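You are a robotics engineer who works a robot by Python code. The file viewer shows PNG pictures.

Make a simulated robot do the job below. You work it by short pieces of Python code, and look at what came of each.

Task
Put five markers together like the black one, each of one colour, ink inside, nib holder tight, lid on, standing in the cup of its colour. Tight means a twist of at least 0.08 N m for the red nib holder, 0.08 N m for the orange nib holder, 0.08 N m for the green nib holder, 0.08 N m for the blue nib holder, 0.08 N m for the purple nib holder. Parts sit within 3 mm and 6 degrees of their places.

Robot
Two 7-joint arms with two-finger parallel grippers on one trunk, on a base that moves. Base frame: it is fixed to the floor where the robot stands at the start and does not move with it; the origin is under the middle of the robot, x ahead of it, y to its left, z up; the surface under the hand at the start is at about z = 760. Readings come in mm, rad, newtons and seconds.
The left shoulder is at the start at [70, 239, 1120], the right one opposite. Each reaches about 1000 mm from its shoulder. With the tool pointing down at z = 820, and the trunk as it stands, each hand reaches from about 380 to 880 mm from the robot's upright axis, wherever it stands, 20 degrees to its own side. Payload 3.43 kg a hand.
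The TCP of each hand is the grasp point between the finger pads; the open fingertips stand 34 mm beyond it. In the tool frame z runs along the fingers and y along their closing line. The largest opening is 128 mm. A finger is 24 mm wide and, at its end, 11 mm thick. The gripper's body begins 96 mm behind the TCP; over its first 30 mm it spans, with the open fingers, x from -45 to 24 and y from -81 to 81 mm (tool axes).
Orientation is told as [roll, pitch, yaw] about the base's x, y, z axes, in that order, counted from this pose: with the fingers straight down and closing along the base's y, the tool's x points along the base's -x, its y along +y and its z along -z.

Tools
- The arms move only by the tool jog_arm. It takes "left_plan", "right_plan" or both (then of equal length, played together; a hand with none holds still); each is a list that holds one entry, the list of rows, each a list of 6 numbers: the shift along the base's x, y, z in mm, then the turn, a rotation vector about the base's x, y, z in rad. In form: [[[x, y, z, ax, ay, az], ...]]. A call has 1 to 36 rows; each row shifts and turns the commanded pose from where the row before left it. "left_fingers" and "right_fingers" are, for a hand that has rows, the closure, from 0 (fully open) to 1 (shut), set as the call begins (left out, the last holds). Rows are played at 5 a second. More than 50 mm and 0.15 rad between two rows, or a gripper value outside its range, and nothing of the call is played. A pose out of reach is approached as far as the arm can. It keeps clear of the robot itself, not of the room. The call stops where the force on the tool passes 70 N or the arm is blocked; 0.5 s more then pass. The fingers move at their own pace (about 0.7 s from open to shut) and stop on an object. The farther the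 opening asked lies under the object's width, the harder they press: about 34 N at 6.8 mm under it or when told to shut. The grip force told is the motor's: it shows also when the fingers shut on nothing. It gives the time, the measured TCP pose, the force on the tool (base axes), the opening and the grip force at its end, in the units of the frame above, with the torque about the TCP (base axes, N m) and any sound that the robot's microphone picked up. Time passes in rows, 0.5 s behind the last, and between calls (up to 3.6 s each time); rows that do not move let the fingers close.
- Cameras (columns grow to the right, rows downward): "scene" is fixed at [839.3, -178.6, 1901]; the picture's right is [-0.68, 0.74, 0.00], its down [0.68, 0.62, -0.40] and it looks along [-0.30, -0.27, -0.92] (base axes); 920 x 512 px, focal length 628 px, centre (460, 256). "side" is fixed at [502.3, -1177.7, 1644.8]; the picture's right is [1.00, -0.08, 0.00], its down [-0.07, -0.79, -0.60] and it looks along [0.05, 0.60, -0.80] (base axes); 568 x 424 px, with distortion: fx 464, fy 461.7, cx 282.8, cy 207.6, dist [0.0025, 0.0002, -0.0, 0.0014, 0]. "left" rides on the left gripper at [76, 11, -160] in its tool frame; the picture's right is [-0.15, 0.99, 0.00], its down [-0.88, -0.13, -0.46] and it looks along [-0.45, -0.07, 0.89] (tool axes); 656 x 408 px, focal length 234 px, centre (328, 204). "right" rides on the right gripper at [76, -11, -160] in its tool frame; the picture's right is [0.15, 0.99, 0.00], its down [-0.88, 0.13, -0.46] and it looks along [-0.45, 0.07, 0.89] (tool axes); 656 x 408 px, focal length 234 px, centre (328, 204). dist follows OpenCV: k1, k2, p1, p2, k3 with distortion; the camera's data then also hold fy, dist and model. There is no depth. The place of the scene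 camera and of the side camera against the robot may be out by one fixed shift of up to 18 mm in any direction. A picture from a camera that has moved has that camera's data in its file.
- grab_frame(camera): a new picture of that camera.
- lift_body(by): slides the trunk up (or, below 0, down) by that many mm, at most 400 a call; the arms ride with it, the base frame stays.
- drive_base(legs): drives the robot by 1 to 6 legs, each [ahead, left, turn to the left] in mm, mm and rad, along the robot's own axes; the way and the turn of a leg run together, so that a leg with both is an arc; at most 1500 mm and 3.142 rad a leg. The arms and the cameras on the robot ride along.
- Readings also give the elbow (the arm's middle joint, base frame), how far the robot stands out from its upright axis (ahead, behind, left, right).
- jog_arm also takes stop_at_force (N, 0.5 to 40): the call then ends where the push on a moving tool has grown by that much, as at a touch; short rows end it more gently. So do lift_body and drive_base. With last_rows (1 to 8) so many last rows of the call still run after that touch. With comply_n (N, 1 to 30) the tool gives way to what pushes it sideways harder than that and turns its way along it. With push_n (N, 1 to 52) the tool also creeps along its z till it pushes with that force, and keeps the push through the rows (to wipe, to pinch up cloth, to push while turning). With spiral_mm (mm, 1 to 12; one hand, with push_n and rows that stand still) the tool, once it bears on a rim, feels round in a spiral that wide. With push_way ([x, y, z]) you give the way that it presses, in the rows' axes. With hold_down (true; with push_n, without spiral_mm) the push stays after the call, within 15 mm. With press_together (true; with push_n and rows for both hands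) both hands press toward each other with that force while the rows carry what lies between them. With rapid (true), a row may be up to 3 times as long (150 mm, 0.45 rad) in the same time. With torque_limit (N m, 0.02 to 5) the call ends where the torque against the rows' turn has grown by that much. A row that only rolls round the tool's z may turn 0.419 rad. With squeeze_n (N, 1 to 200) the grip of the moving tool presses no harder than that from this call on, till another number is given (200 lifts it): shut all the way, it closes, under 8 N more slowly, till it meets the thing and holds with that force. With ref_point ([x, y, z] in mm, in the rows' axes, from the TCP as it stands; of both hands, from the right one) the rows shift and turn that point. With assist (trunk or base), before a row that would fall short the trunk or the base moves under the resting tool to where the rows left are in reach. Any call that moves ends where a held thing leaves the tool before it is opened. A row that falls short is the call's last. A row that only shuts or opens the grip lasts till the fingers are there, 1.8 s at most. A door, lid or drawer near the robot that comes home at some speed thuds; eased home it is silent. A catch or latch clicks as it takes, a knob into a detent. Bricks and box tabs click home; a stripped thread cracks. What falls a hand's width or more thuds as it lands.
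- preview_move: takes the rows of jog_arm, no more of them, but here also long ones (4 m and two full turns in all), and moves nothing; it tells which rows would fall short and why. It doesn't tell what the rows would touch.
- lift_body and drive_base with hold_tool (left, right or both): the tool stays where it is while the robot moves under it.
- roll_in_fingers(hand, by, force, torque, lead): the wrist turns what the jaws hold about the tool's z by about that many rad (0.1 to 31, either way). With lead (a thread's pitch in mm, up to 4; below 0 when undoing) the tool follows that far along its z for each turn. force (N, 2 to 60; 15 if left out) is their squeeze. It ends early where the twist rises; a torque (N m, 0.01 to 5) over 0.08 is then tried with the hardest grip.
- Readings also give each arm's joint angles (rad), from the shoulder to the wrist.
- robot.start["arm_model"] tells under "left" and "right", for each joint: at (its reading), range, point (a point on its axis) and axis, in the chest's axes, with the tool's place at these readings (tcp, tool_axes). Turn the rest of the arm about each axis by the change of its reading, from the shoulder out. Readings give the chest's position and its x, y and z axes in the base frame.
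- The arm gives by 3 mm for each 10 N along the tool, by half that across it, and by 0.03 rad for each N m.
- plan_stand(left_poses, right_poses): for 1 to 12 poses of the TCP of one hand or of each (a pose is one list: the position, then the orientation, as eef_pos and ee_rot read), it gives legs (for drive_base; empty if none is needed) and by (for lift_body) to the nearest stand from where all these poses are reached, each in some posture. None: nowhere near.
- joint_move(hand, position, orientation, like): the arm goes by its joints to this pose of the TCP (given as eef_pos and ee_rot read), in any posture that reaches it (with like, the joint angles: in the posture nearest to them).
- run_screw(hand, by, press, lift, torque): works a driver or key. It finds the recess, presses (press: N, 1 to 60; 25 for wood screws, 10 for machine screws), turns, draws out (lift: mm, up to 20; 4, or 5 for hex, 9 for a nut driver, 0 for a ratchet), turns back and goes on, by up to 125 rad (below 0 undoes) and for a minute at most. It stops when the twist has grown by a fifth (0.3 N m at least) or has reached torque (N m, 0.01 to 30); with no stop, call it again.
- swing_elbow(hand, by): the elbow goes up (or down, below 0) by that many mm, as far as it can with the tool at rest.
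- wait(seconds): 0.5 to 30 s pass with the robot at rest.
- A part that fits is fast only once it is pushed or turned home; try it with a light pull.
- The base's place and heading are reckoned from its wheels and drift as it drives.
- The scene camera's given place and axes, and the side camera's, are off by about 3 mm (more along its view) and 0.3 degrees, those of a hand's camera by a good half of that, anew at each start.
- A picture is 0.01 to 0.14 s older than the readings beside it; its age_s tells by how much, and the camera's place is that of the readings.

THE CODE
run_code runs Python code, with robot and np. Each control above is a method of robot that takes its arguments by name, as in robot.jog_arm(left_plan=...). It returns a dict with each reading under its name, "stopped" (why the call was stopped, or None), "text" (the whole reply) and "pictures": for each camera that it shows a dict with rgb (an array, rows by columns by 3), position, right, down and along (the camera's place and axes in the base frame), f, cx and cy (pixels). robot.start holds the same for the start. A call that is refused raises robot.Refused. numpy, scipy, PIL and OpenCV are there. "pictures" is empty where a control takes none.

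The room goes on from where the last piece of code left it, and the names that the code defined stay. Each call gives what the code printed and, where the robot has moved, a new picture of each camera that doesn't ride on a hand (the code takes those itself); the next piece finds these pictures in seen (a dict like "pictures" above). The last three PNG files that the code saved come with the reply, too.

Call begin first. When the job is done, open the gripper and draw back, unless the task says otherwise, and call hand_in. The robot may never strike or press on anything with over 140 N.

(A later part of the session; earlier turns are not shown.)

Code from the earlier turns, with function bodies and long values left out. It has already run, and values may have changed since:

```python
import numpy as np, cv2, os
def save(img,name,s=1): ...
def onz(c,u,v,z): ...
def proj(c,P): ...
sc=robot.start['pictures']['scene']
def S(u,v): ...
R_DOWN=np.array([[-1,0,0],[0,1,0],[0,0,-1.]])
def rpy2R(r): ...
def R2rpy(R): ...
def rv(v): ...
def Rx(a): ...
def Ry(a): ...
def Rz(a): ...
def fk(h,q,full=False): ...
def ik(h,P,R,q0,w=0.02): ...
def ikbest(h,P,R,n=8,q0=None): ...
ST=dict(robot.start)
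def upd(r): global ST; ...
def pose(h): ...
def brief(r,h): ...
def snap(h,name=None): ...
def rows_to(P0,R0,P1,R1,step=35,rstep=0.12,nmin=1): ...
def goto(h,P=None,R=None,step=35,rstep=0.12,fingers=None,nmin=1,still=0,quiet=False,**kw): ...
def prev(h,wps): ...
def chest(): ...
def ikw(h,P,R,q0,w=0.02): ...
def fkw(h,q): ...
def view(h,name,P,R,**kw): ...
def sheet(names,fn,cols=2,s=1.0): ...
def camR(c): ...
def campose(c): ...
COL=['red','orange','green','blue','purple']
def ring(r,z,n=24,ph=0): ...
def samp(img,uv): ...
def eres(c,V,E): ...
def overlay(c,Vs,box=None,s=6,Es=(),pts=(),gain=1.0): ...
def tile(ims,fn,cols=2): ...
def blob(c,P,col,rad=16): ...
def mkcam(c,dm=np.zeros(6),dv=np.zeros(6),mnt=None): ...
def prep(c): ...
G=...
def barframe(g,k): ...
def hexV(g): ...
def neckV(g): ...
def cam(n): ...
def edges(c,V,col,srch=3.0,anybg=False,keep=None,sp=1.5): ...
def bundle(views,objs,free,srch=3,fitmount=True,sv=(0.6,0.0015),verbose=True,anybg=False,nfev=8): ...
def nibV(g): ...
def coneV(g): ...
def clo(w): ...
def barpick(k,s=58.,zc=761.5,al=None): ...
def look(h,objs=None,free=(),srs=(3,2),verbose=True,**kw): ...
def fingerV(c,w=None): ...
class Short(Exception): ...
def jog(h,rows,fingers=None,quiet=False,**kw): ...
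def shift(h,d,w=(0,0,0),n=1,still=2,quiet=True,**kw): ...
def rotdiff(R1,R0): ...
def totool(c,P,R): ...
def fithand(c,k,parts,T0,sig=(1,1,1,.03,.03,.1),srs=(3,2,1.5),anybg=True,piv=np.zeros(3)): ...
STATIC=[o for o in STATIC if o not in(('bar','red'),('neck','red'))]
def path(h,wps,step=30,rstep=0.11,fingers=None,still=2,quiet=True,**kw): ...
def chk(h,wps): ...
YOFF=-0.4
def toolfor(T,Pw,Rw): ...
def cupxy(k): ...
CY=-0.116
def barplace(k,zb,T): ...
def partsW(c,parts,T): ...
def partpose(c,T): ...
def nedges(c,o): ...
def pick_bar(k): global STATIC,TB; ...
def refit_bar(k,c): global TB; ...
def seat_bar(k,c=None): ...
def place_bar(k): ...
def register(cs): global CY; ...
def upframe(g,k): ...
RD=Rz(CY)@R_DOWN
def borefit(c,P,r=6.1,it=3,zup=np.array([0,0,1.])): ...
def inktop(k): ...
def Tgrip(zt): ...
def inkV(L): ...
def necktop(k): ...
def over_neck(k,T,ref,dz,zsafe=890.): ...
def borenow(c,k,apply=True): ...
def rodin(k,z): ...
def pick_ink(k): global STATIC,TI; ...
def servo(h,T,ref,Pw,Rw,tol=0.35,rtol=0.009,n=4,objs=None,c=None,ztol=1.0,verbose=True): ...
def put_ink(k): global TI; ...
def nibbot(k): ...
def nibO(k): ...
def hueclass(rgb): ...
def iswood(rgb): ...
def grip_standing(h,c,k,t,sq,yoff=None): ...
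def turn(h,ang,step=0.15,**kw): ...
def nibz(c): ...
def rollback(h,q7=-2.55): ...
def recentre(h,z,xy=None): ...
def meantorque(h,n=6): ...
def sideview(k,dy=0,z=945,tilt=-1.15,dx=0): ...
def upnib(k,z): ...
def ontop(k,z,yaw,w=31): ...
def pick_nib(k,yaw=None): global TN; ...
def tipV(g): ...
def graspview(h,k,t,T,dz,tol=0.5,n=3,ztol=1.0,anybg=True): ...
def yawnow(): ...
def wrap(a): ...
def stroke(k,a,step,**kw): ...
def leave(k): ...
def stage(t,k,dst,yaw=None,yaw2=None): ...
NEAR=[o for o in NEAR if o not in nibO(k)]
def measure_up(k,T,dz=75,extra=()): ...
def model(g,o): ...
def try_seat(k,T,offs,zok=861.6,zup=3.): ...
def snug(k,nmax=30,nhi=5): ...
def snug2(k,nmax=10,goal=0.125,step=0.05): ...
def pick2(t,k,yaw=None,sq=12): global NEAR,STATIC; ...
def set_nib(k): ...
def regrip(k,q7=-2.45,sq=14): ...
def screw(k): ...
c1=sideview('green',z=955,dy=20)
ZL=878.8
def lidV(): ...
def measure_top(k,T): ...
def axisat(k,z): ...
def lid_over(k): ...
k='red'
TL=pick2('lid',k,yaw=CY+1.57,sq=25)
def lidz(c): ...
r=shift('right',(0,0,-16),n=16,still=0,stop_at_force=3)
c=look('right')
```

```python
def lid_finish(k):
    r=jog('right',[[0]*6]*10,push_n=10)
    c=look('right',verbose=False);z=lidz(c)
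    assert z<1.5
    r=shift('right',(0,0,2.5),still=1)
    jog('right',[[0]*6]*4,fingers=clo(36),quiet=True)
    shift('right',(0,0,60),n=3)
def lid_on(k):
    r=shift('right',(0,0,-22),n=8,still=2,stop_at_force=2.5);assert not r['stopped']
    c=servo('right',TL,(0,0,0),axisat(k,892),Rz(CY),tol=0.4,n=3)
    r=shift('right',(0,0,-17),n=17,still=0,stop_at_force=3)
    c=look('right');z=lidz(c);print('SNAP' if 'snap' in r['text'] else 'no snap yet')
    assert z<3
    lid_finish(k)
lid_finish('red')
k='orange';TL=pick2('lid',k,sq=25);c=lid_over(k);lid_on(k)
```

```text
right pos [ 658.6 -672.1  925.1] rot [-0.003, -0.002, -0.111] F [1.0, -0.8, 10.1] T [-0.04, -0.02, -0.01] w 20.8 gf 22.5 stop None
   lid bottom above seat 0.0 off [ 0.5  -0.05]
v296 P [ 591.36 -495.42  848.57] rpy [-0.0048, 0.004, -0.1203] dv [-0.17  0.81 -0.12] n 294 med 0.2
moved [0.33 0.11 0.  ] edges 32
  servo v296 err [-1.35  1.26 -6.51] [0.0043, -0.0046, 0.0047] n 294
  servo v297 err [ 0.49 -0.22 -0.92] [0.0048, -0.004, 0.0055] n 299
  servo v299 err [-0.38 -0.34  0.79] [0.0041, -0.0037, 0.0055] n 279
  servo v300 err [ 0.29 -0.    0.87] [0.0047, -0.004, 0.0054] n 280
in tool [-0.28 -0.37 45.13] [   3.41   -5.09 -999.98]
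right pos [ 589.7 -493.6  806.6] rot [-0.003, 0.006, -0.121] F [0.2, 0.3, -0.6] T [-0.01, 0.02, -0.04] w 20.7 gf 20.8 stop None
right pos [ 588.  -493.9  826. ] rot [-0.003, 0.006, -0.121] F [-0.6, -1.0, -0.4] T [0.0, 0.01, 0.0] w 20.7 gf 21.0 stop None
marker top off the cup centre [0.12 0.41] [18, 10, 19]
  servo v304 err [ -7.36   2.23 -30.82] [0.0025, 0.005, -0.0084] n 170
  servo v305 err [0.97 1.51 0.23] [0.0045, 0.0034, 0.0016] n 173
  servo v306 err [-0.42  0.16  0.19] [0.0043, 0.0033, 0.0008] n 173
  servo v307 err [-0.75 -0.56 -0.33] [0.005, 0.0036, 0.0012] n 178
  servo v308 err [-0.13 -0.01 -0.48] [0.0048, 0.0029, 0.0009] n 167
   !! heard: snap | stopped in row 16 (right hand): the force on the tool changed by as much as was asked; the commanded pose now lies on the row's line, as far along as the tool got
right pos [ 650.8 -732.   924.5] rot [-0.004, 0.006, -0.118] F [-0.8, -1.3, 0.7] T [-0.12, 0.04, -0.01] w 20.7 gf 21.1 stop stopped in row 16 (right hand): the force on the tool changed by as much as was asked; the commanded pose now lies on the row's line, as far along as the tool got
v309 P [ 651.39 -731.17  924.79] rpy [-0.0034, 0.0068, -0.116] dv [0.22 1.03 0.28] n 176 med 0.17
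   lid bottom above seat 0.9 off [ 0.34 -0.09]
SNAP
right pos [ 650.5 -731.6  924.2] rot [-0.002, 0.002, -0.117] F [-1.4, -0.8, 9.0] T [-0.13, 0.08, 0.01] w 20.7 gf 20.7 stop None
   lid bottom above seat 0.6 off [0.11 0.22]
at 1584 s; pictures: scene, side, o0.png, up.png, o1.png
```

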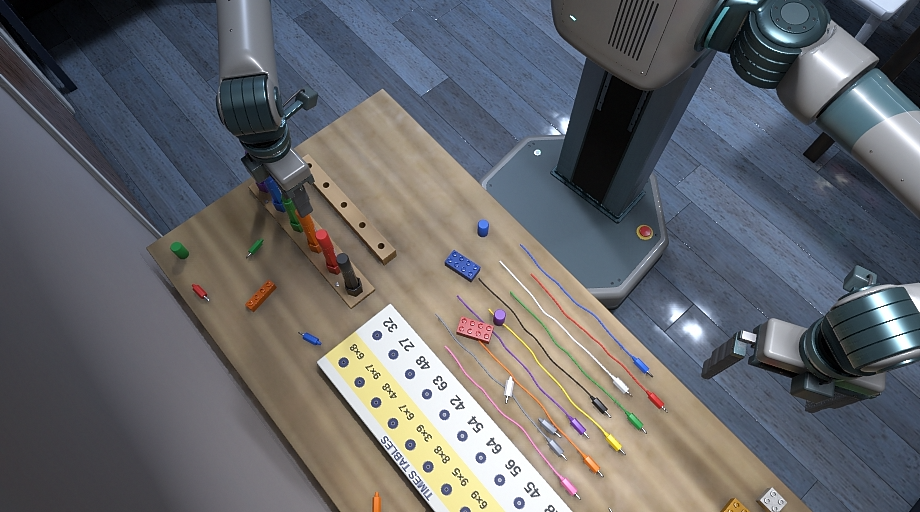

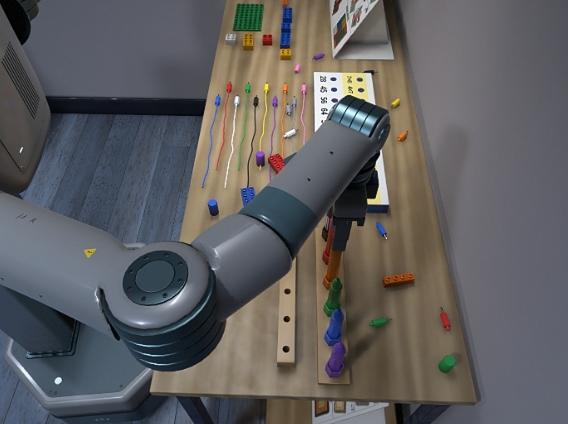

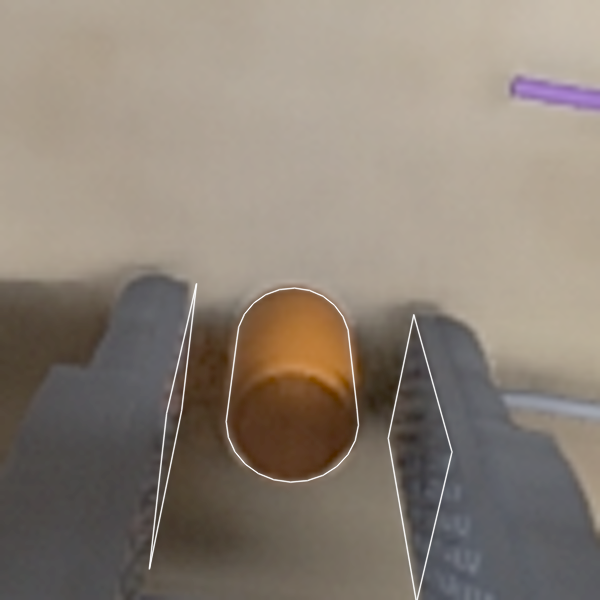

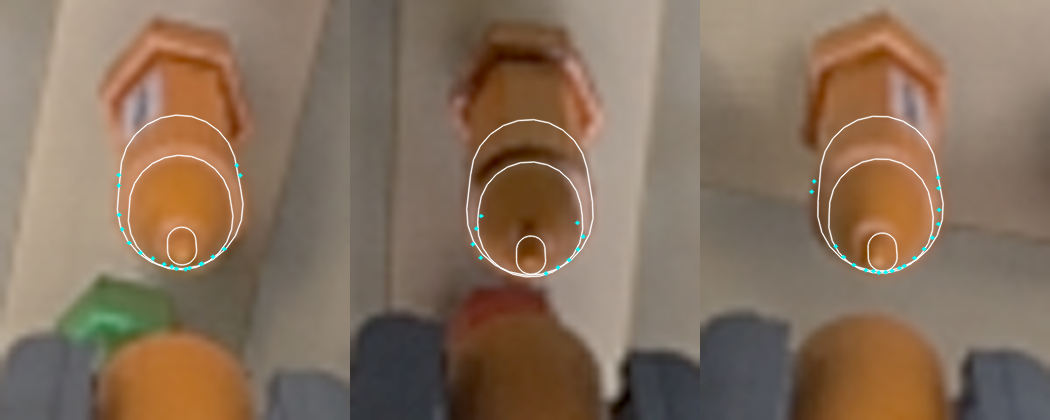

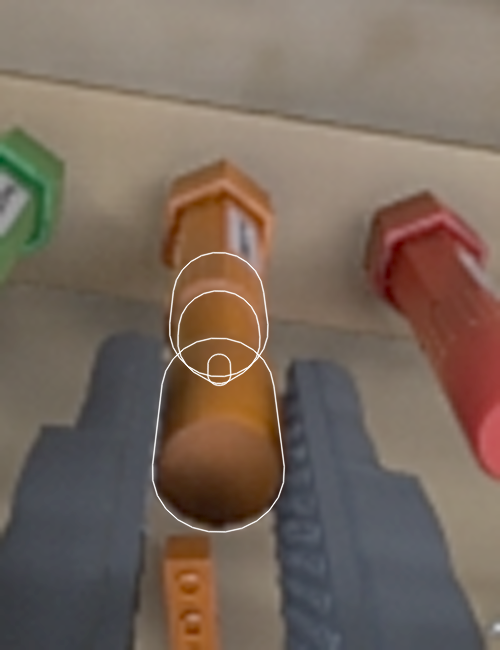

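```python
k='blue';TL=pick2('lid',k,sq=25);c=lid_over(k);lid_on(k)
```

```text
v311 P [ 406.16 -514.9   851.63] rpy [-0.0029, -0.0003, -0.118] dv [0.09 0.06 0.51] n 96 med 0.1
moved [-0.46 -0.8   0.  ] edges 37
  servo v311 err [-0.48 -0.35 -9.57] [0.0029, -0.0, 0.0024] n 96
  servo v312 err [-1.55  0.23  0.51] [0.0026, 0.0006, 0.003] n 101
  servo v313 err [-0.77  0.87 -0.01] [0.0016, 0.0005, 0.0023] n 98
  servo v315 err [-0.31  0.7   0.5 ] [0.0024, 0.001, 0.0028] n 78
  servo v316 err [ 0.5  -0.23 -0.25] [0.0014, 0.0006, 0.0025] n 76
  servo v317 err [ 0.24 -0.15 -0.36] [0.0014, 0.0006, 0.0024] n 75
in tool [-0.26 -0.52 46.36] [   -0.75    -1.31 -1000.  ]
right pos [ 405.5 -513.7  805.7] rot [-0.005, 0.003, -0.12] F [-0.1, 0.2, -0.8] T [0.0, 0.0, 0.02] w 20.6 gf 20.6 stop None
right pos [ 404.7 -514.   826. ] rot [-0.005, 0.003, -0.12] F [1.0, 0.6, -0.8] T [0.02, -0.01, 0.0] w 20.6 gf 20.4 stop None
marker top off the cup centre [-0.41  0.52] [10, 12, 18]
  servo v321 err [ -7.92   1.18 -30.7 ] [-0.0001, 0.0017, -0.001] n 138
  servo v322 err [-0.15  0.78 -0.69] [0.0007, 0.0014, -0.0012] n 143
  servo v323 err [0.12 0.07 0.43] [0.0006, 0.0024, -0.0014] n 143
  servo v324 err [-0.2  -0.33 -0.11] [-0.0004, 0.0011, -0.0011] n 153
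   !! heard: snap | stopped in row 17 (right hand): the force on the tool changed by as much as was asked; the commanded pose now lies on the row's line, as far along as the tool got
right pos [ 637.2 -850.5  925.4] rot [-0.003, -0.002, -0.114] F [-0.1, -0.6, 1.5] T [-0.08, 0.02, 0.0] w 20.6 gf 20.2 stop stopped in row 17 (right hand): the force on the tool changed by as much as was asked; the commanded pose now lies on the row's line, as far along as the tool got
v325 P [ 636.75 -850.43  925.29] rpy [-0.0026, -0.0013, -0.1135] dv [-1.15  0.76  0.35] n 166 med 0.24
   lid bottom above seat 0.1 off [ 0.42 -0.  ]
SNAP
right pos [ 637.2 -850.   925.1] rot [-0.003, -0.004, -0.114] F [-0.9, -0.9, 10.5] T [-0.13, 0.14, 0.03] w 20.6 gf 20.6 stop None
   lid bottom above seat 0.0 off [0.42 0.52]
at 1625 s; pictures: scene, side, o0.png, up.png, o1.png
```

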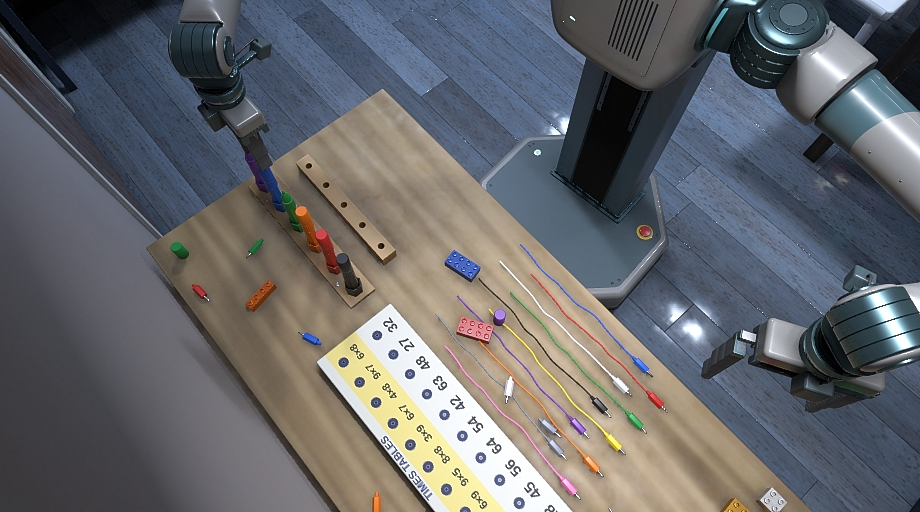

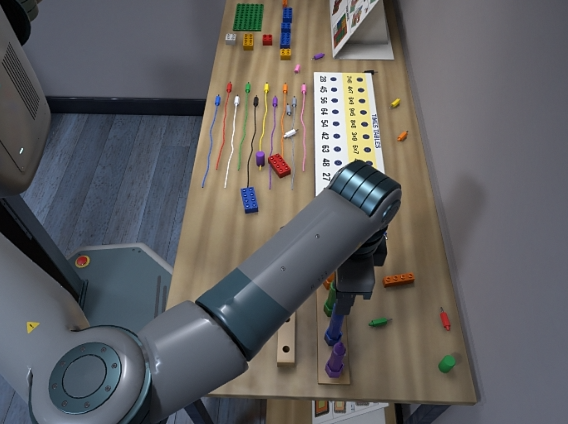

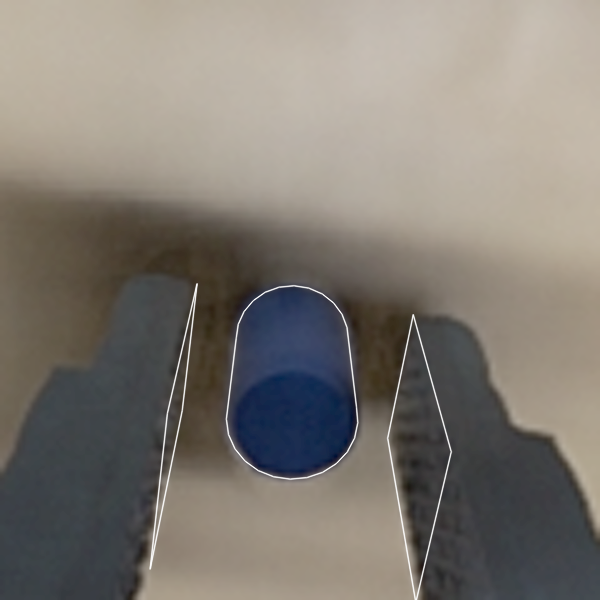

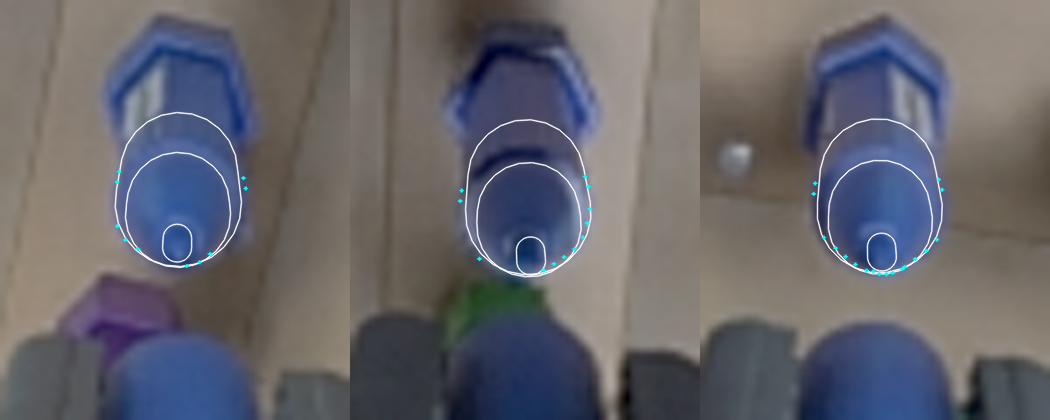

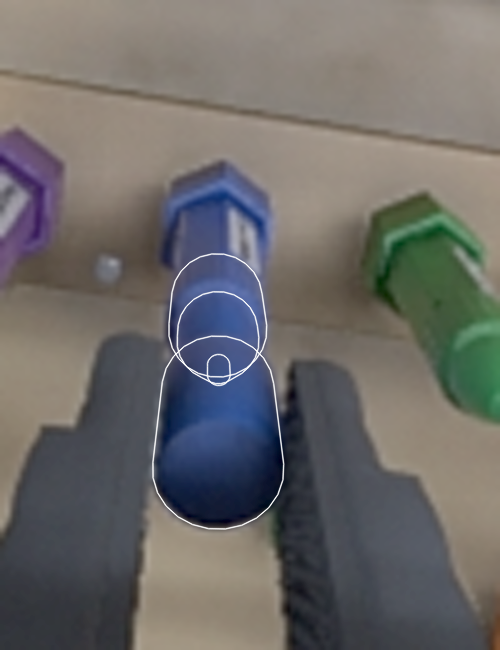

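```python
k='purple';t='lid';yaw=0.49;O=[('lid',k)];hh=26
T=Tgrip(34+23.);bot=lambda:np.array([G[t+'x'+k],G[t+'y'+k],G['zt']])
P,R=toolfor(T,bot()+[0,0,hh+8],Rz(yaw));P0,R0=pose('right')
wps=[((P0[0],P0[1],max(P0[2],985)),R0),((560,-720,985),RD),((P[0],P[1]-30,950),R),(P,R)]
chk('right',wps+[(P-[0,0,hh+8],R)]);path('right',wps,fingers=clo(34))
c=graspview('right',k,'lid',T,hh,tol=1.0,n=2,ztol=2)
fv=[np.array([[sx*12,sy*y,34+hh] for sx in(-1,1) for y in(17,28)])@c['Rt'].T+c['P'] for sy in(-1,1)]
save(overlay(c,[model(G,o) for o in O]+fv,box=[250,110,410,240],s=6,gain=1.7),'o0.png')
```

```text
v327 part [ 524.94 -369.6 ] err [ 1.06  0.2  -7.53] [0.0007, -0.0014, 0.0] edges 33
   v328 part [ 524.29 -370.5 ] err [-0.65 -0.5  -0.71] [0.0009, -0.0032, 0.0] edges 33
at 1630 s; pictures: scene, side, o0.png
```

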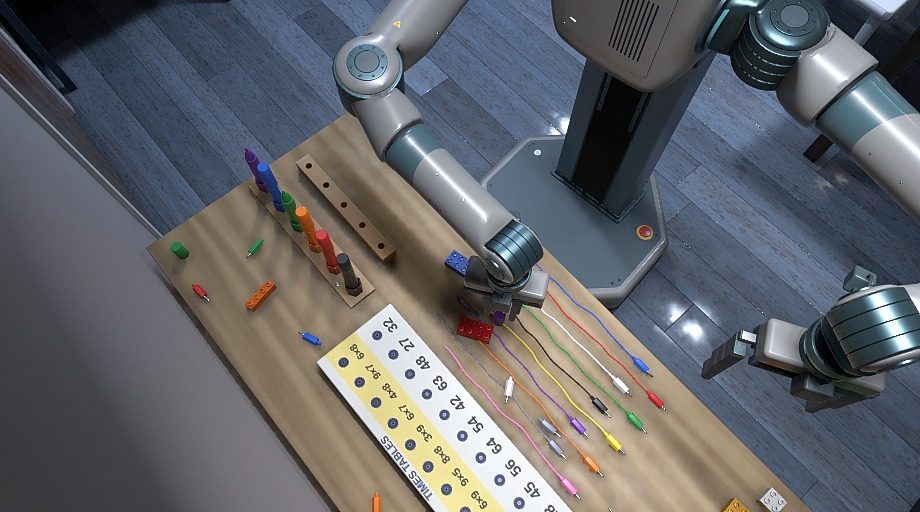

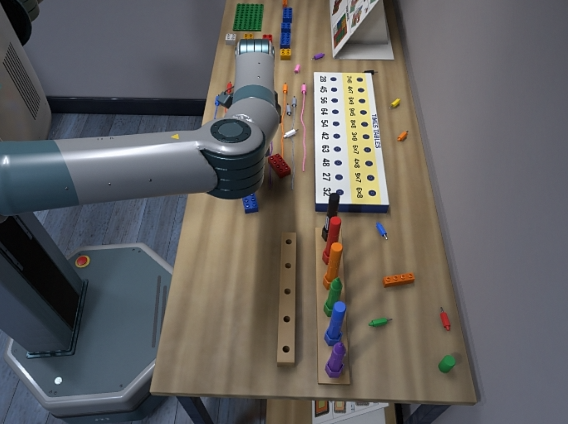

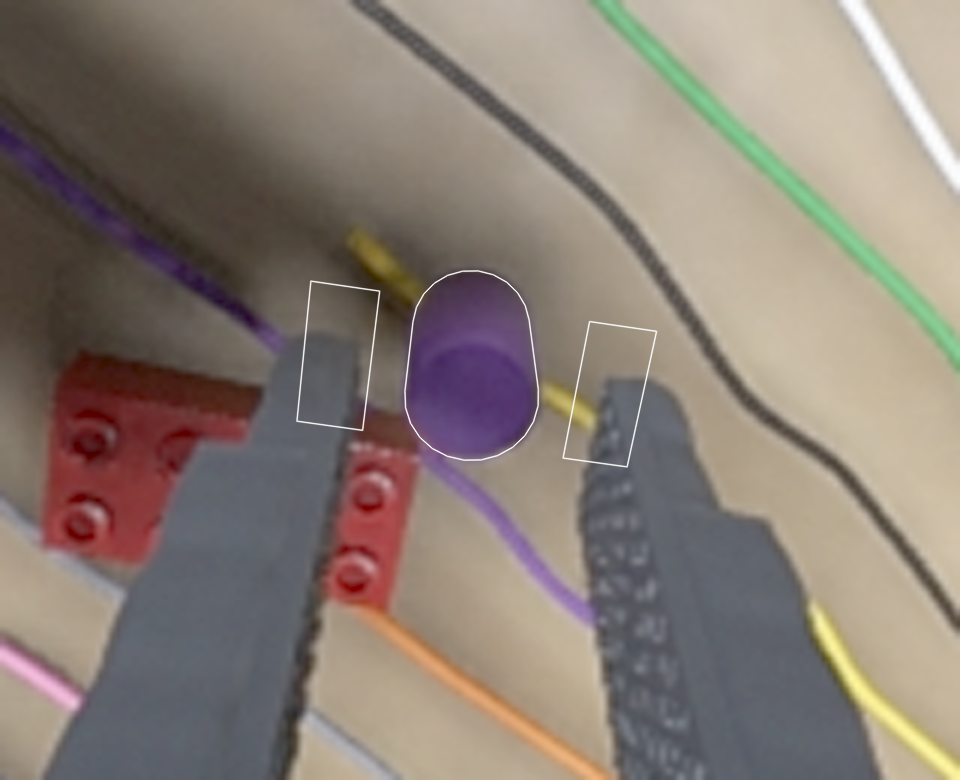

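```python
r=shift('right',c['d']-[0,0,hh],n=8,stop_at_force=3);assert not r['stopped']
c=graspview('right',k,'lid',T,0,tol=0.5,n=3)
save(overlay(c,[model(G,o) for o in O]+fingerV(c),box=[270,110,390,230],s=5,gain=1.7),'o0.png')
TL=grip_standing('right',c,k,'lid',25)
NEAR=[o for o in NEAR if o not in O]
c=lid_over(k);lid_on(k)
```

```text
v329 part [ 524.48 -369.54] err [ 0.17  0.9  -0.51] [0.0004, -0.002, 0.0] edges 39
   v330 part [ 525.02 -369.38] err [ 0.91  0.44 -1.28] [0.001, -0.0017, 0.0] edges 38
   v331 part [ 525.38 -370.03] err [ 0.32  0.07 -0.01] [0.0013, -0.0023, 0.0] edges 39
in tool [-0.31 -0.49 57.01] [    2.6     -0.05 -1000.  ]
right pos [ 523.9 -368.5  816.7] rot [0.001, -0.004, 0.492] F [-0.1, 0.6, 0.3] T [0.02, 0.0, 0.03] w 20.9 gf 22.6 stop None
right pos [ 524.  -369.3  835.8] rot [0.001, -0.004, 0.492] F [0.0, -0.5, -0.3] T [-0.01, 0.0, 0.0] w 20.9 gf 22.5 stop None
marker top off the cup centre [-0.56  0.07] [13, 3, 19]
  servo v335 err [ -9.12   3.73 -31.59] [0.0037, 0.0069, -0.0074] n 138
  servo v336 err [-1.11 -0.63  0.33] [-0.0002, -0.0016, -0.0005] n 141
  servo v337 err [-0.34 -0.25  0.41] [-0.0005, -0.0016, -0.0001] n 142
  servo v338 err [-0.55 -0.34 -0.64] [-0.0019, -0.0021, 0.0005] n 144
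  servo v339 err [ 0.56 -0.31 -0.09] [-0.0011, -0.0018, 0.0003] n 151
  servo v340 err [ 0.91  0.56 -0.08] [-0.0012, -0.0021, 0.0003] n 150
  servo v341 err [0.09 0.26 0.49] [-0.0008, -0.001, 0.0006] n 147
   !! heard: snap | stopped in row 17 (right hand): the force on the tool changed by as much as was asked; the commanded pose now lies on the row's line, as far along as the tool got
right pos [ 629.8 -911.   937.4] rot [-0.001, 0.004, -0.116] F [-0.1, -0.3, -0.2] T [-0.03, -0.02, 0.01] w 20.9 gf 22.4 stop stopped in row 17 (right hand): the force on the tool changed by as much as was asked; the commanded pose now lies on the row's line, as far along as the tool got
v342 P [ 629.97 -911.07  936.7 ] rpy [0.0001, 0.0042, -0.1161] dv [-0.04  0.61  0.  ] n 154 med 0.14
   lid bottom above seat 0.9 off [ 0.64 -0.38]
SNAP
right pos [ 629.8 -910.6  937.1] rot [0.0, 0.0, -0.116] F [0.2, 0.3, 10.4] T [-0.01, 0.03, 0.0] w 20.9 gf 23.0 stop None
   lid bottom above seat 0.5 off [0.77 0.14]
at 1670 s; pictures: scene, side, o0.png, up.png, o1.png
```

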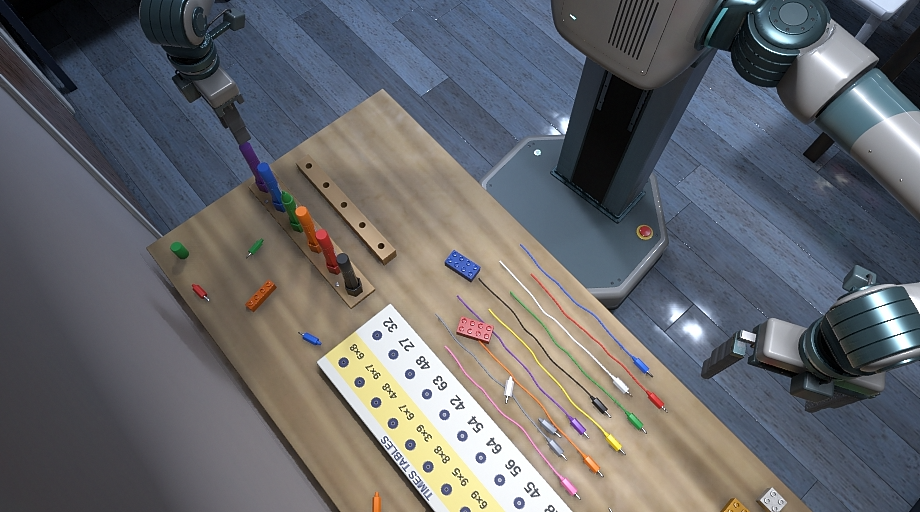

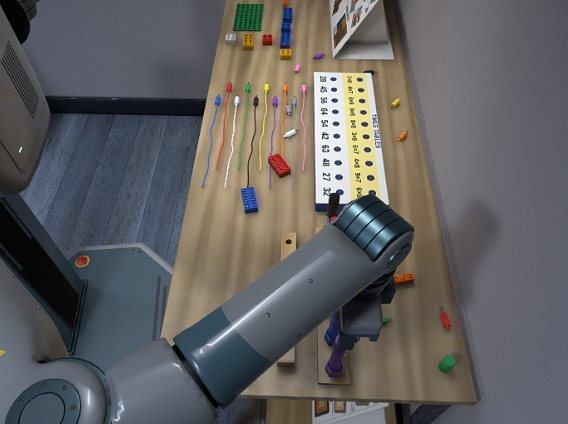

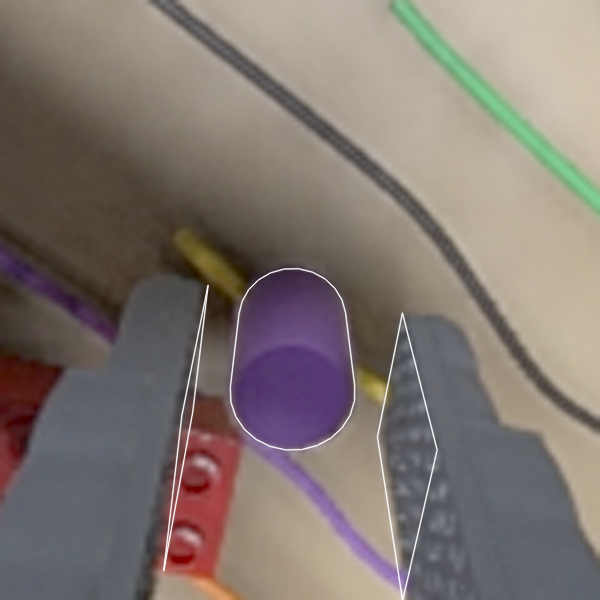

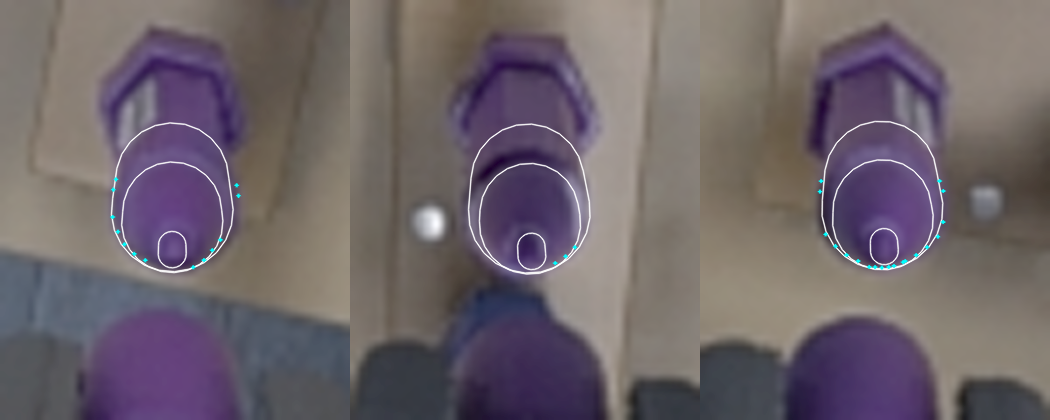

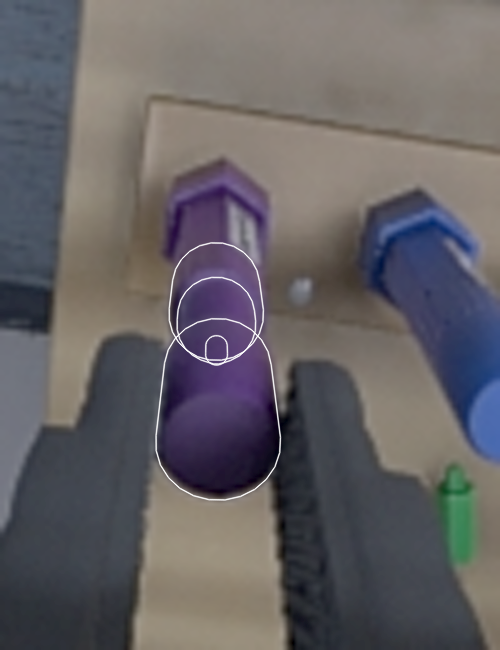

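```python
lg=np.array([G['lidxgreen'],G['lidygreen'],G['zt']])
q0=ST['right_joint angles']
for a in(0,0.2,0.3,0.4,0.5):
  for yaw in(-0.2,-0.45):
    R=Rz(yaw)@Ry(-a)@R_DOWN
    P=lg+[0,0,24]-R[:,2]*22
    r=robot.plan_stand(right_poses=[list(P)+list(R2rpy(R)),list(P+[0,0,70])+list(R2rpy(R))])
    print(a,yaw,P.round(0),r['text'][:200].replace('\n',' | '))
s=robot.grab_frame(camera='scene');
from PIL import Image
im=s['pictures']['scene']['rgb'];Image.fromarray(im).resize((1840,1024),Image.LANCZOS).save('sc_now.png')
s2=robot.grab_frame(camera='side');Image.fromarray(s2['pictures']['side']['rgb']).resize((1420,1060),Image.LANCZOS).save('sd_now.png')
import os;print(os.getcwd())
```

```text
0 -0.2 [ 840. -921.  806.] legs: [[225.0, 0.0, 0.0]] | by: 0.0
0 -0.45 [ 840. -921.  806.] legs: [[225.0, 0.0, 0.0]] | by: 0.0
0.2 -0.2 [ 836. -920.  806.] legs: [[150.0, -75.0, 0.0]] | by: 0.0
0.2 -0.45 [ 836. -919.  806.] legs: [[150.0, -75.0, 0.0]] | by: 0.0
0.3 -0.2 [ 834. -919.  805.] legs: [[150.0, 0.0, 0.0]] | by: 0.0
0.3 -0.45 [ 834. -918.  805.] legs: [[150.0, 0.0, 0.0]] | by: 0.0
0.4 -0.2 [ 832. -919.  804.] legs: [[150.0, 0.0, 0.0]] | by: 0.0
0.4 -0.45 [ 833. -917.  804.] legs: [[150.0, 0.0, 0.0]] | by: 0.0
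0.5 -0.2 [ 830. -919.  803.] legs: [[75.0, 0.0, 0.0]] | by: -100.0
0.5 -0.45 [ 831. -916.  803.] legs: [[150.0, 0.0, 0.0]] | by: 0.0
/workdir/runs/start0
at 1670 s; pictures: scene, side, sc_now.png, sd_now.png
```

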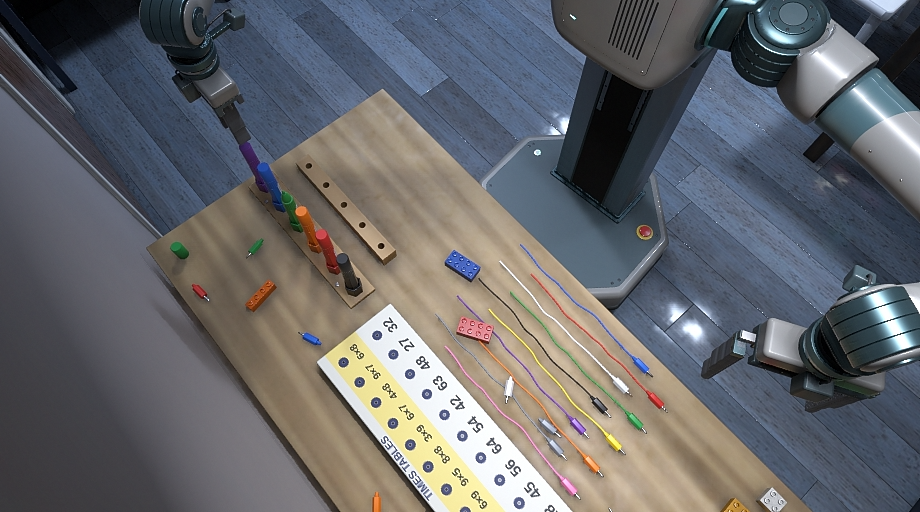

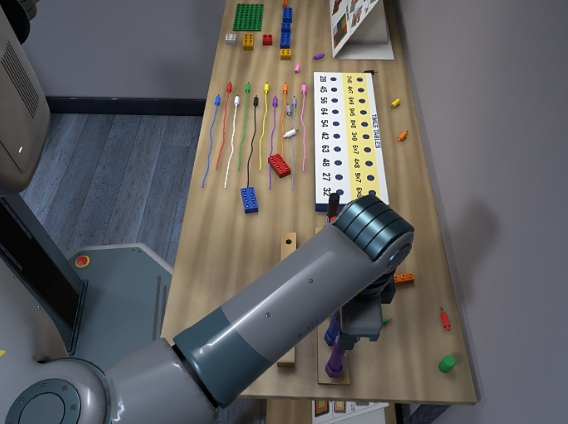

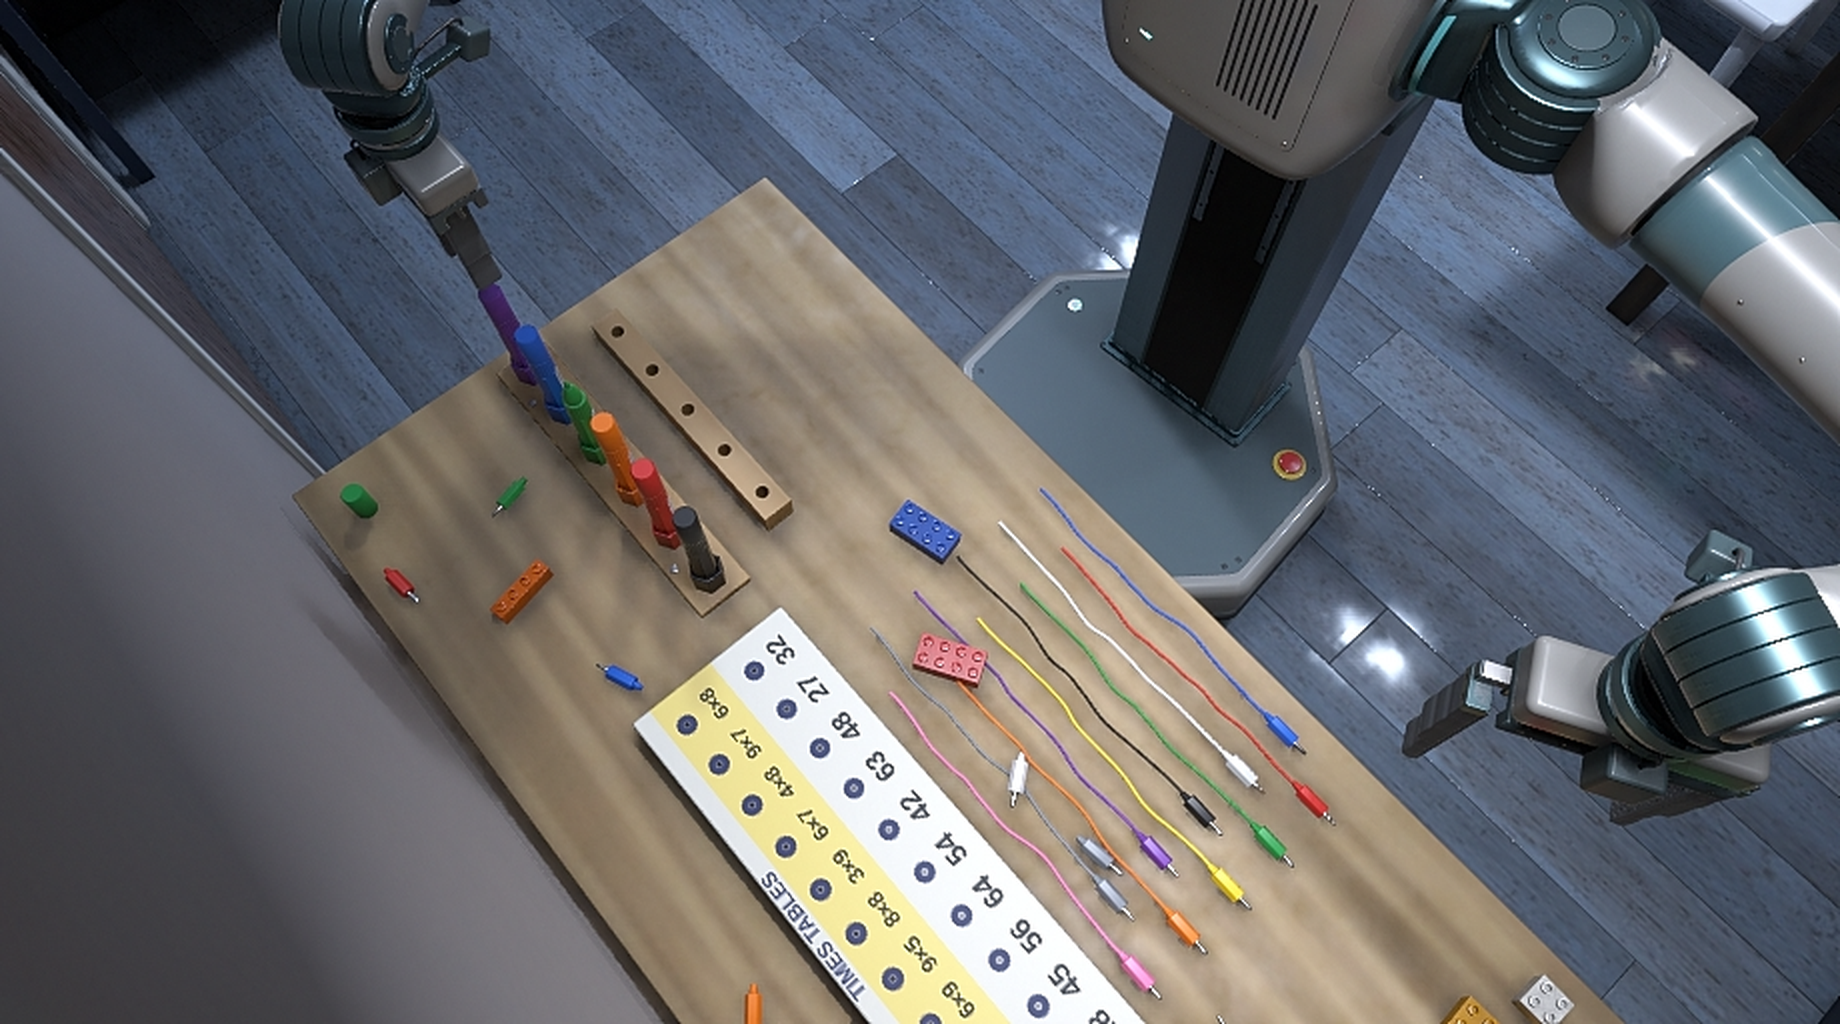

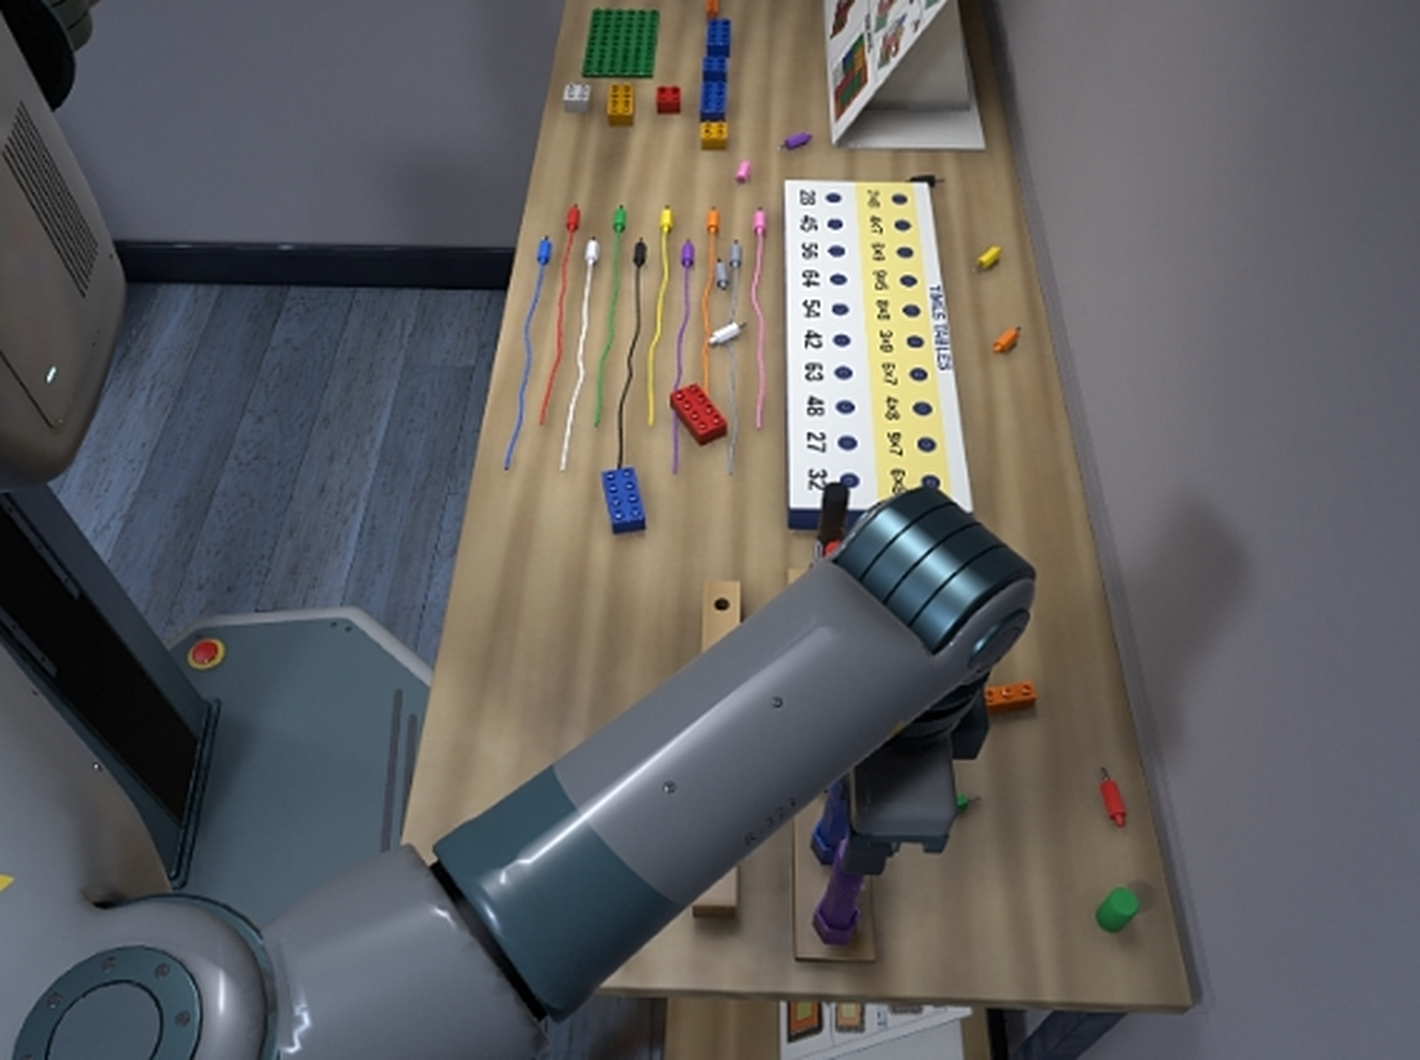

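```python
S=s['pictures']['scene']
for uv in[(146.5,248.5),(383,89.5),(330,512)]:
    try: print(uv,onz(S,*uv,760))
    except Exception as e: print(e)
cp,cR=chest()
for dz in(0,-60,-100,-140):
  for a in(0.35,0.45,0.55):
    out=[]
    for yaw in(-0.2,0.0,0.2):
        R=Rz(yaw)@Ry(-a)@R_DOWN
        P=lg+[0,0,24]-R[:,2]*22
        res=ik('right',cR.T@(P-cp-[0,0,dz]),cR.T@R,np.array(q0,float),0.02)
        out.append(res)
    print(dz,a,out[0],'\n      ',out[1],'\n      ',out[2])
```

```text
(146.5, 248.5) [ 880.77 -988.99  760.  ]
(383, 89.5) [ 286.07 -920.27  760.  ]
(330, 512) [ 964.97 -360.27  760.  ]
0 0.35 (array([ 1.23,  0.5 , -1.23,  0.71,  1.11, -1.13,  0.41]), np.float64(0.002022838363415568), np.float64(8.47839265602557e-06), np.float64(0.6740656852758655)) 
       (array([ 1.22,  0.51, -1.19,  0.69,  1.17, -1.12,  0.15]), np.float64(0.0027232627460204517), np.float64(9.79667740435949e-06), np.float64(0.6526831524927839)) 
       (array([ 1.22,  0.5 , -1.15,  0.62,  1.24, -1.12, -0.14]), np.float64(0.0052478225721819), np.float64(1.5708060672756965e-05), np.float64(0.5881442041057698))
0 0.45 (array([ 1.18,  0.57, -1.22,  0.89,  1.01, -1.07,  0.54]), np.float64(0.00035715338642978056), np.float64(3.4896421351711164e-06), np.float64(0.8518702901108846)) 
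       (array([ 1.17,  0.59, -1.17,  0.87,  1.1 , -1.04,  0.26]), np.float64(0.0004870677646677685), np.float64(3.4798396582248015e-06), np.float64(0.8308302453940675)) 
       (array([ 1.16,  0.58, -1.12,  0.8 ,  1.21, -1.03, -0.05]), np.float64(0.0010499820886364357), np.float64(4.766872936660436e-06), np.float64(0.7690018347711105))
0 0.55 (array([ 1.12,  0.62, -1.19,  1.02,  0.88, -1.02,  0.65]), np.float64(0.00029812519882631077), np.float64(2.3703982033382094e-06), np.float64(0.98167861496618)) 
       (array([ 1.11,  0.64, -1.14,  0.99,  1.01, -0.96,  0.35]), np.float64(0.00018622734441984528), np.float64(1.8545559156124635e-06), np.float64(0.9595693077682754)) 
       (array([ 1.1 ,  0.64, -1.08,  0.93,  1.16, -0.94,  0.01]), np.float64(0.0004257116583124923), np.float64(2.373432641147056e-06), np.float64(0.8952401133063699))
-60 0.35 (array([ 1.32,  0.55, -1.3 ,  0.81,  1.17, -1.21,  0.47]), np.float64(0.0007463719876620585), np.float64(6.791500459772008e-06), np.float64(0.777129364232843)) 
       (array([ 1.31,  0.56, -1.27,  0.79,  1.23, -1.19,  0.21]), np.float64(0.0009648673174000287), np.float64(7.191240137807083e-06), np.float64(0.7589205865702807)) 
       (array([ 1.31,  0.56, -1.23,  0.74,  1.3 , -1.19, -0.06]), np.float64(0.0017543245507788546), np.float64(9.27587628230064e-06), np.float64(0.705408481344386))
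-60 0.45 (array([ 1.28,  0.62, -1.28,  0.98,  1.07, -1.15,  0.58]), np.float64(0.0005399844161553657), np.float64(4.280244935499311e-06), np.float64(0.8615244452617499)) 
       (array([ 1.26,  0.64, -1.24,  0.96,  1.15, -1.11,  0.31]), np.float64(0.00040963719224794133), np.float64(4.010806872530955e-06), np.float64(0.8953242364684617)) 
       (array([ 1.25,  0.64, -1.19,  0.9 ,  1.25, -1.1 ,  0.02]), np.float64(0.0005391059724933796), np.float64(4.575297288528374e-06), np.float64(0.866509735512157))
-60 0.55 (array([ 1.23,  0.67, -1.25,  1.1 ,  0.95, -1.09,  0.68]), np.float64(0.000494196688425694), np.float64(3.3182281955053176e-06), np.float64(0.9159793436815411)) 
       (array([ 1.2 ,  0.69, -1.2 ,  1.08,  1.06, -1.04,  0.4 ]), np.float64(0.00027979390284830146), np.float64(2.6386956446524065e-06), np.float64(0.970867833702296)) 
       (array([ 1.19,  0.69, -1.14,  1.02,  1.19, -1.01,  0.07]), np.float64(0.00030134071483523217), np.float64(2.8052013194541694e-06), np.float64(0.98751088762564))
-100 0.35 (array([ 1.39,  0.57, -1.35,  0.85,  1.22, -1.25,  0.49]), np.float64(0.0007780885364385629), np.float64(7.269282917612157e-06), np.float64(0.7560644757849118)) 
       (array([ 1.38,  0.59, -1.31,  0.83,  1.27, -1.23,  0.24]), np.float64(0.0008263558508265013), np.float64(7.493719872961233e-06), np.float64(0.7737684463353474)) 
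       (array([ 1.37,  0.58, -1.27,  0.78,  1.34, -1.23, -0.03]), np.float64(0.0012689794006964133), np.float64(8.975115572962804e-06), np.float64(0.7491779433846235))
-100 0.45 (array([ 1.35,  0.64, -1.33,  1.01,  1.12, -1.19,  0.6 ]), np.float64(0.0006817622347388688), np.float64(5.058379549834047e-06), np.float64(0.8178755210470368)) 
       (array([ 1.33,  0.66, -1.28,  0.99,  1.19, -1.16,  0.33]), np.float64(0.0005190322069006947), np.float64(4.724248770310578e-06), np.float64(0.8507508800383079)) 
       (array([ 1.32,  0.66, -1.23,  0.94,  1.29, -1.15,  0.04]), np.float64(0.0005507209513918017), np.float64(5.14573467805285e-06), np.float64(0.8605556118617792))
-100 0.55 (array([ 1.3 ,  0.69, -1.29,  1.14,  1.  , -1.14,  0.69]), np.float64(0.0006107735659686584), np.float64(4.034575941050677e-06), np.float64(0.8716677545553508)) 
       (array([ 1.27,  0.71, -1.23,  1.12,  1.1 , -1.08,  0.41]), np.float64(0.0003780646492105914), np.float64(3.2931831500529105e-06), np.float64(0.92465209339825)) 
       (array([ 1.26,  0.72, -1.18,  1.06,  1.23, -1.06,  0.1 ]), np.float64(0.00034553930995713354), np.float64(3.3653499661373307e-06), np.float64(0.9471950838093419))
-140 0.35 (array([ 1.46,  0.58, -1.39,  0.87,  1.26, -1.29,  0.5 ]), np.float64(0.0009263763045425106), np.float64(8.189417431110249e-06), np.float64(0.7145405354113203)) 
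       (array([ 1.45,  0.6 , -1.35,  0.86,  1.31, -1.28,  0.25]), np.float64(0.0009094573219108692), np.float64(8.35895762102309e-06), np.float64(0.731532976116029)) 
       (array([ 1.44,  0.6 , -1.31,  0.81,  1.37, -1.27, -0.01]), np.float64(0.0012016853531423084), np.float64(9.654869624404033e-06), np.float64(0.7321704425977438))
-140 0.45 (array([ 1.42,  0.65, -1.37,  1.03,  1.16, -1.23,  0.6 ]), np.float64(0.0008148773188733455), np.float64(5.942909499013096e-06), np.float64(0.776937072202142)) 
       (array([ 1.4 ,  0.67, -1.32,  1.02,  1.24, -1.2 ,  0.34]), np.float64(0.0006441766998350573), np.float64(5.585723926489796e-06), np.float64(0.8083062577285083)) 
       (array([ 1.39,  0.68, -1.27,  0.96,  1.32, -1.19,  0.06]), np.float64(0.0006434063079551444), np.float64(5.970138241315661e-06), np.float64(0.8176719730367012))
-140 0.55 (array([ 1.38,  0.7 , -1.33,  1.16,  1.05, -1.18,  0.7 ]), np.float64(0.0007229735624334458), np.float64(4.8009459560683245e-06), np.float64(0.8307186552820522)) 
       (array([ 1.35,  0.73, -1.27,  1.14,  1.14, -1.13,  0.42]), np.float64(0.00048193262689612927), np.float64(4.027384638944844e-06), np.float64(0.8811417216785664)) 
       (array([ 1.33,  0.74, -1.22,  1.09,  1.26, -1.1 ,  0.12]), np.float64(0.00042797263494338903), np.float64(4.062557597338033e-06), np.float64(0.902904757228103))
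at 1670 s; pictures: none, as the robot has not moved
```

```python
a=0.40;yw=0.1;k='green'
Rt_=Rz(yw)@Ry(-a)@R_DOWN
TG=(Rt_.T@np.array([0,0,-24.])+np.array([0,YOFF,22.]),Rt_.T@Rz(yw))
bot=lambda:np.array([G['lidxgreen'],G['lidygreen'],G['zt']])
P,R=toolfor(TG,bot()+[0,0,75],Rz(yw));print(P,R2rpy(R),TG[0])
P0,R0=pose('right')
wps=[((P0[0],P0[1],1005),R0),((730,-915,1000),Rz(0)@Ry(-0.3)@R_DOWN),((P[0]-10,P[1],950),R),(P,R)]
chk('right',wps+[(P-[0,0,75],R)])
r=path('right',wps,fingers=clo(38),step=25)
old=bot()
c=look('right',objs=STATIC,free=['lidxgreen','lidygreen'],srs=(5,4,3,2));print('moved',bot()-old,'edges',nedges(c,('lid','green')))
print(ST['right_elbow'],ST['right_joint angles'],ST['chest position'])
save(overlay(c,[model(G,o) for o in STATIC]+fingerV(c),box=[100,0,556,408],s=2,gain=1.5),'o0.png')
save(overlay(c,[model(G,('lid','green'))]+fingerV(c),box=[270,110,390,230],s=5,gain=1.7),'o1.png')
```

```text
[ 831.67 -921.1   879.33] [ 0.  -0.4  0.1] [ 9.35 -0.4  44.11]
v344 P [ 832.01 -922.56  879.33] rpy [-0.001, -0.4021, 0.0977] dv [-0.   -0.   -0.15] n 48 med 0.1
moved [ 1.12 -1.39  0.  ] edges 48
[403.1, -988.5, 1137.9] [1.4, 0.644, -1.501, 0.913, 1.407, -1.061, 0.19] [-16.7, -514.6, 1197.7]
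at 1674 s; pictures: scene, side, o0.png, o1.png
```

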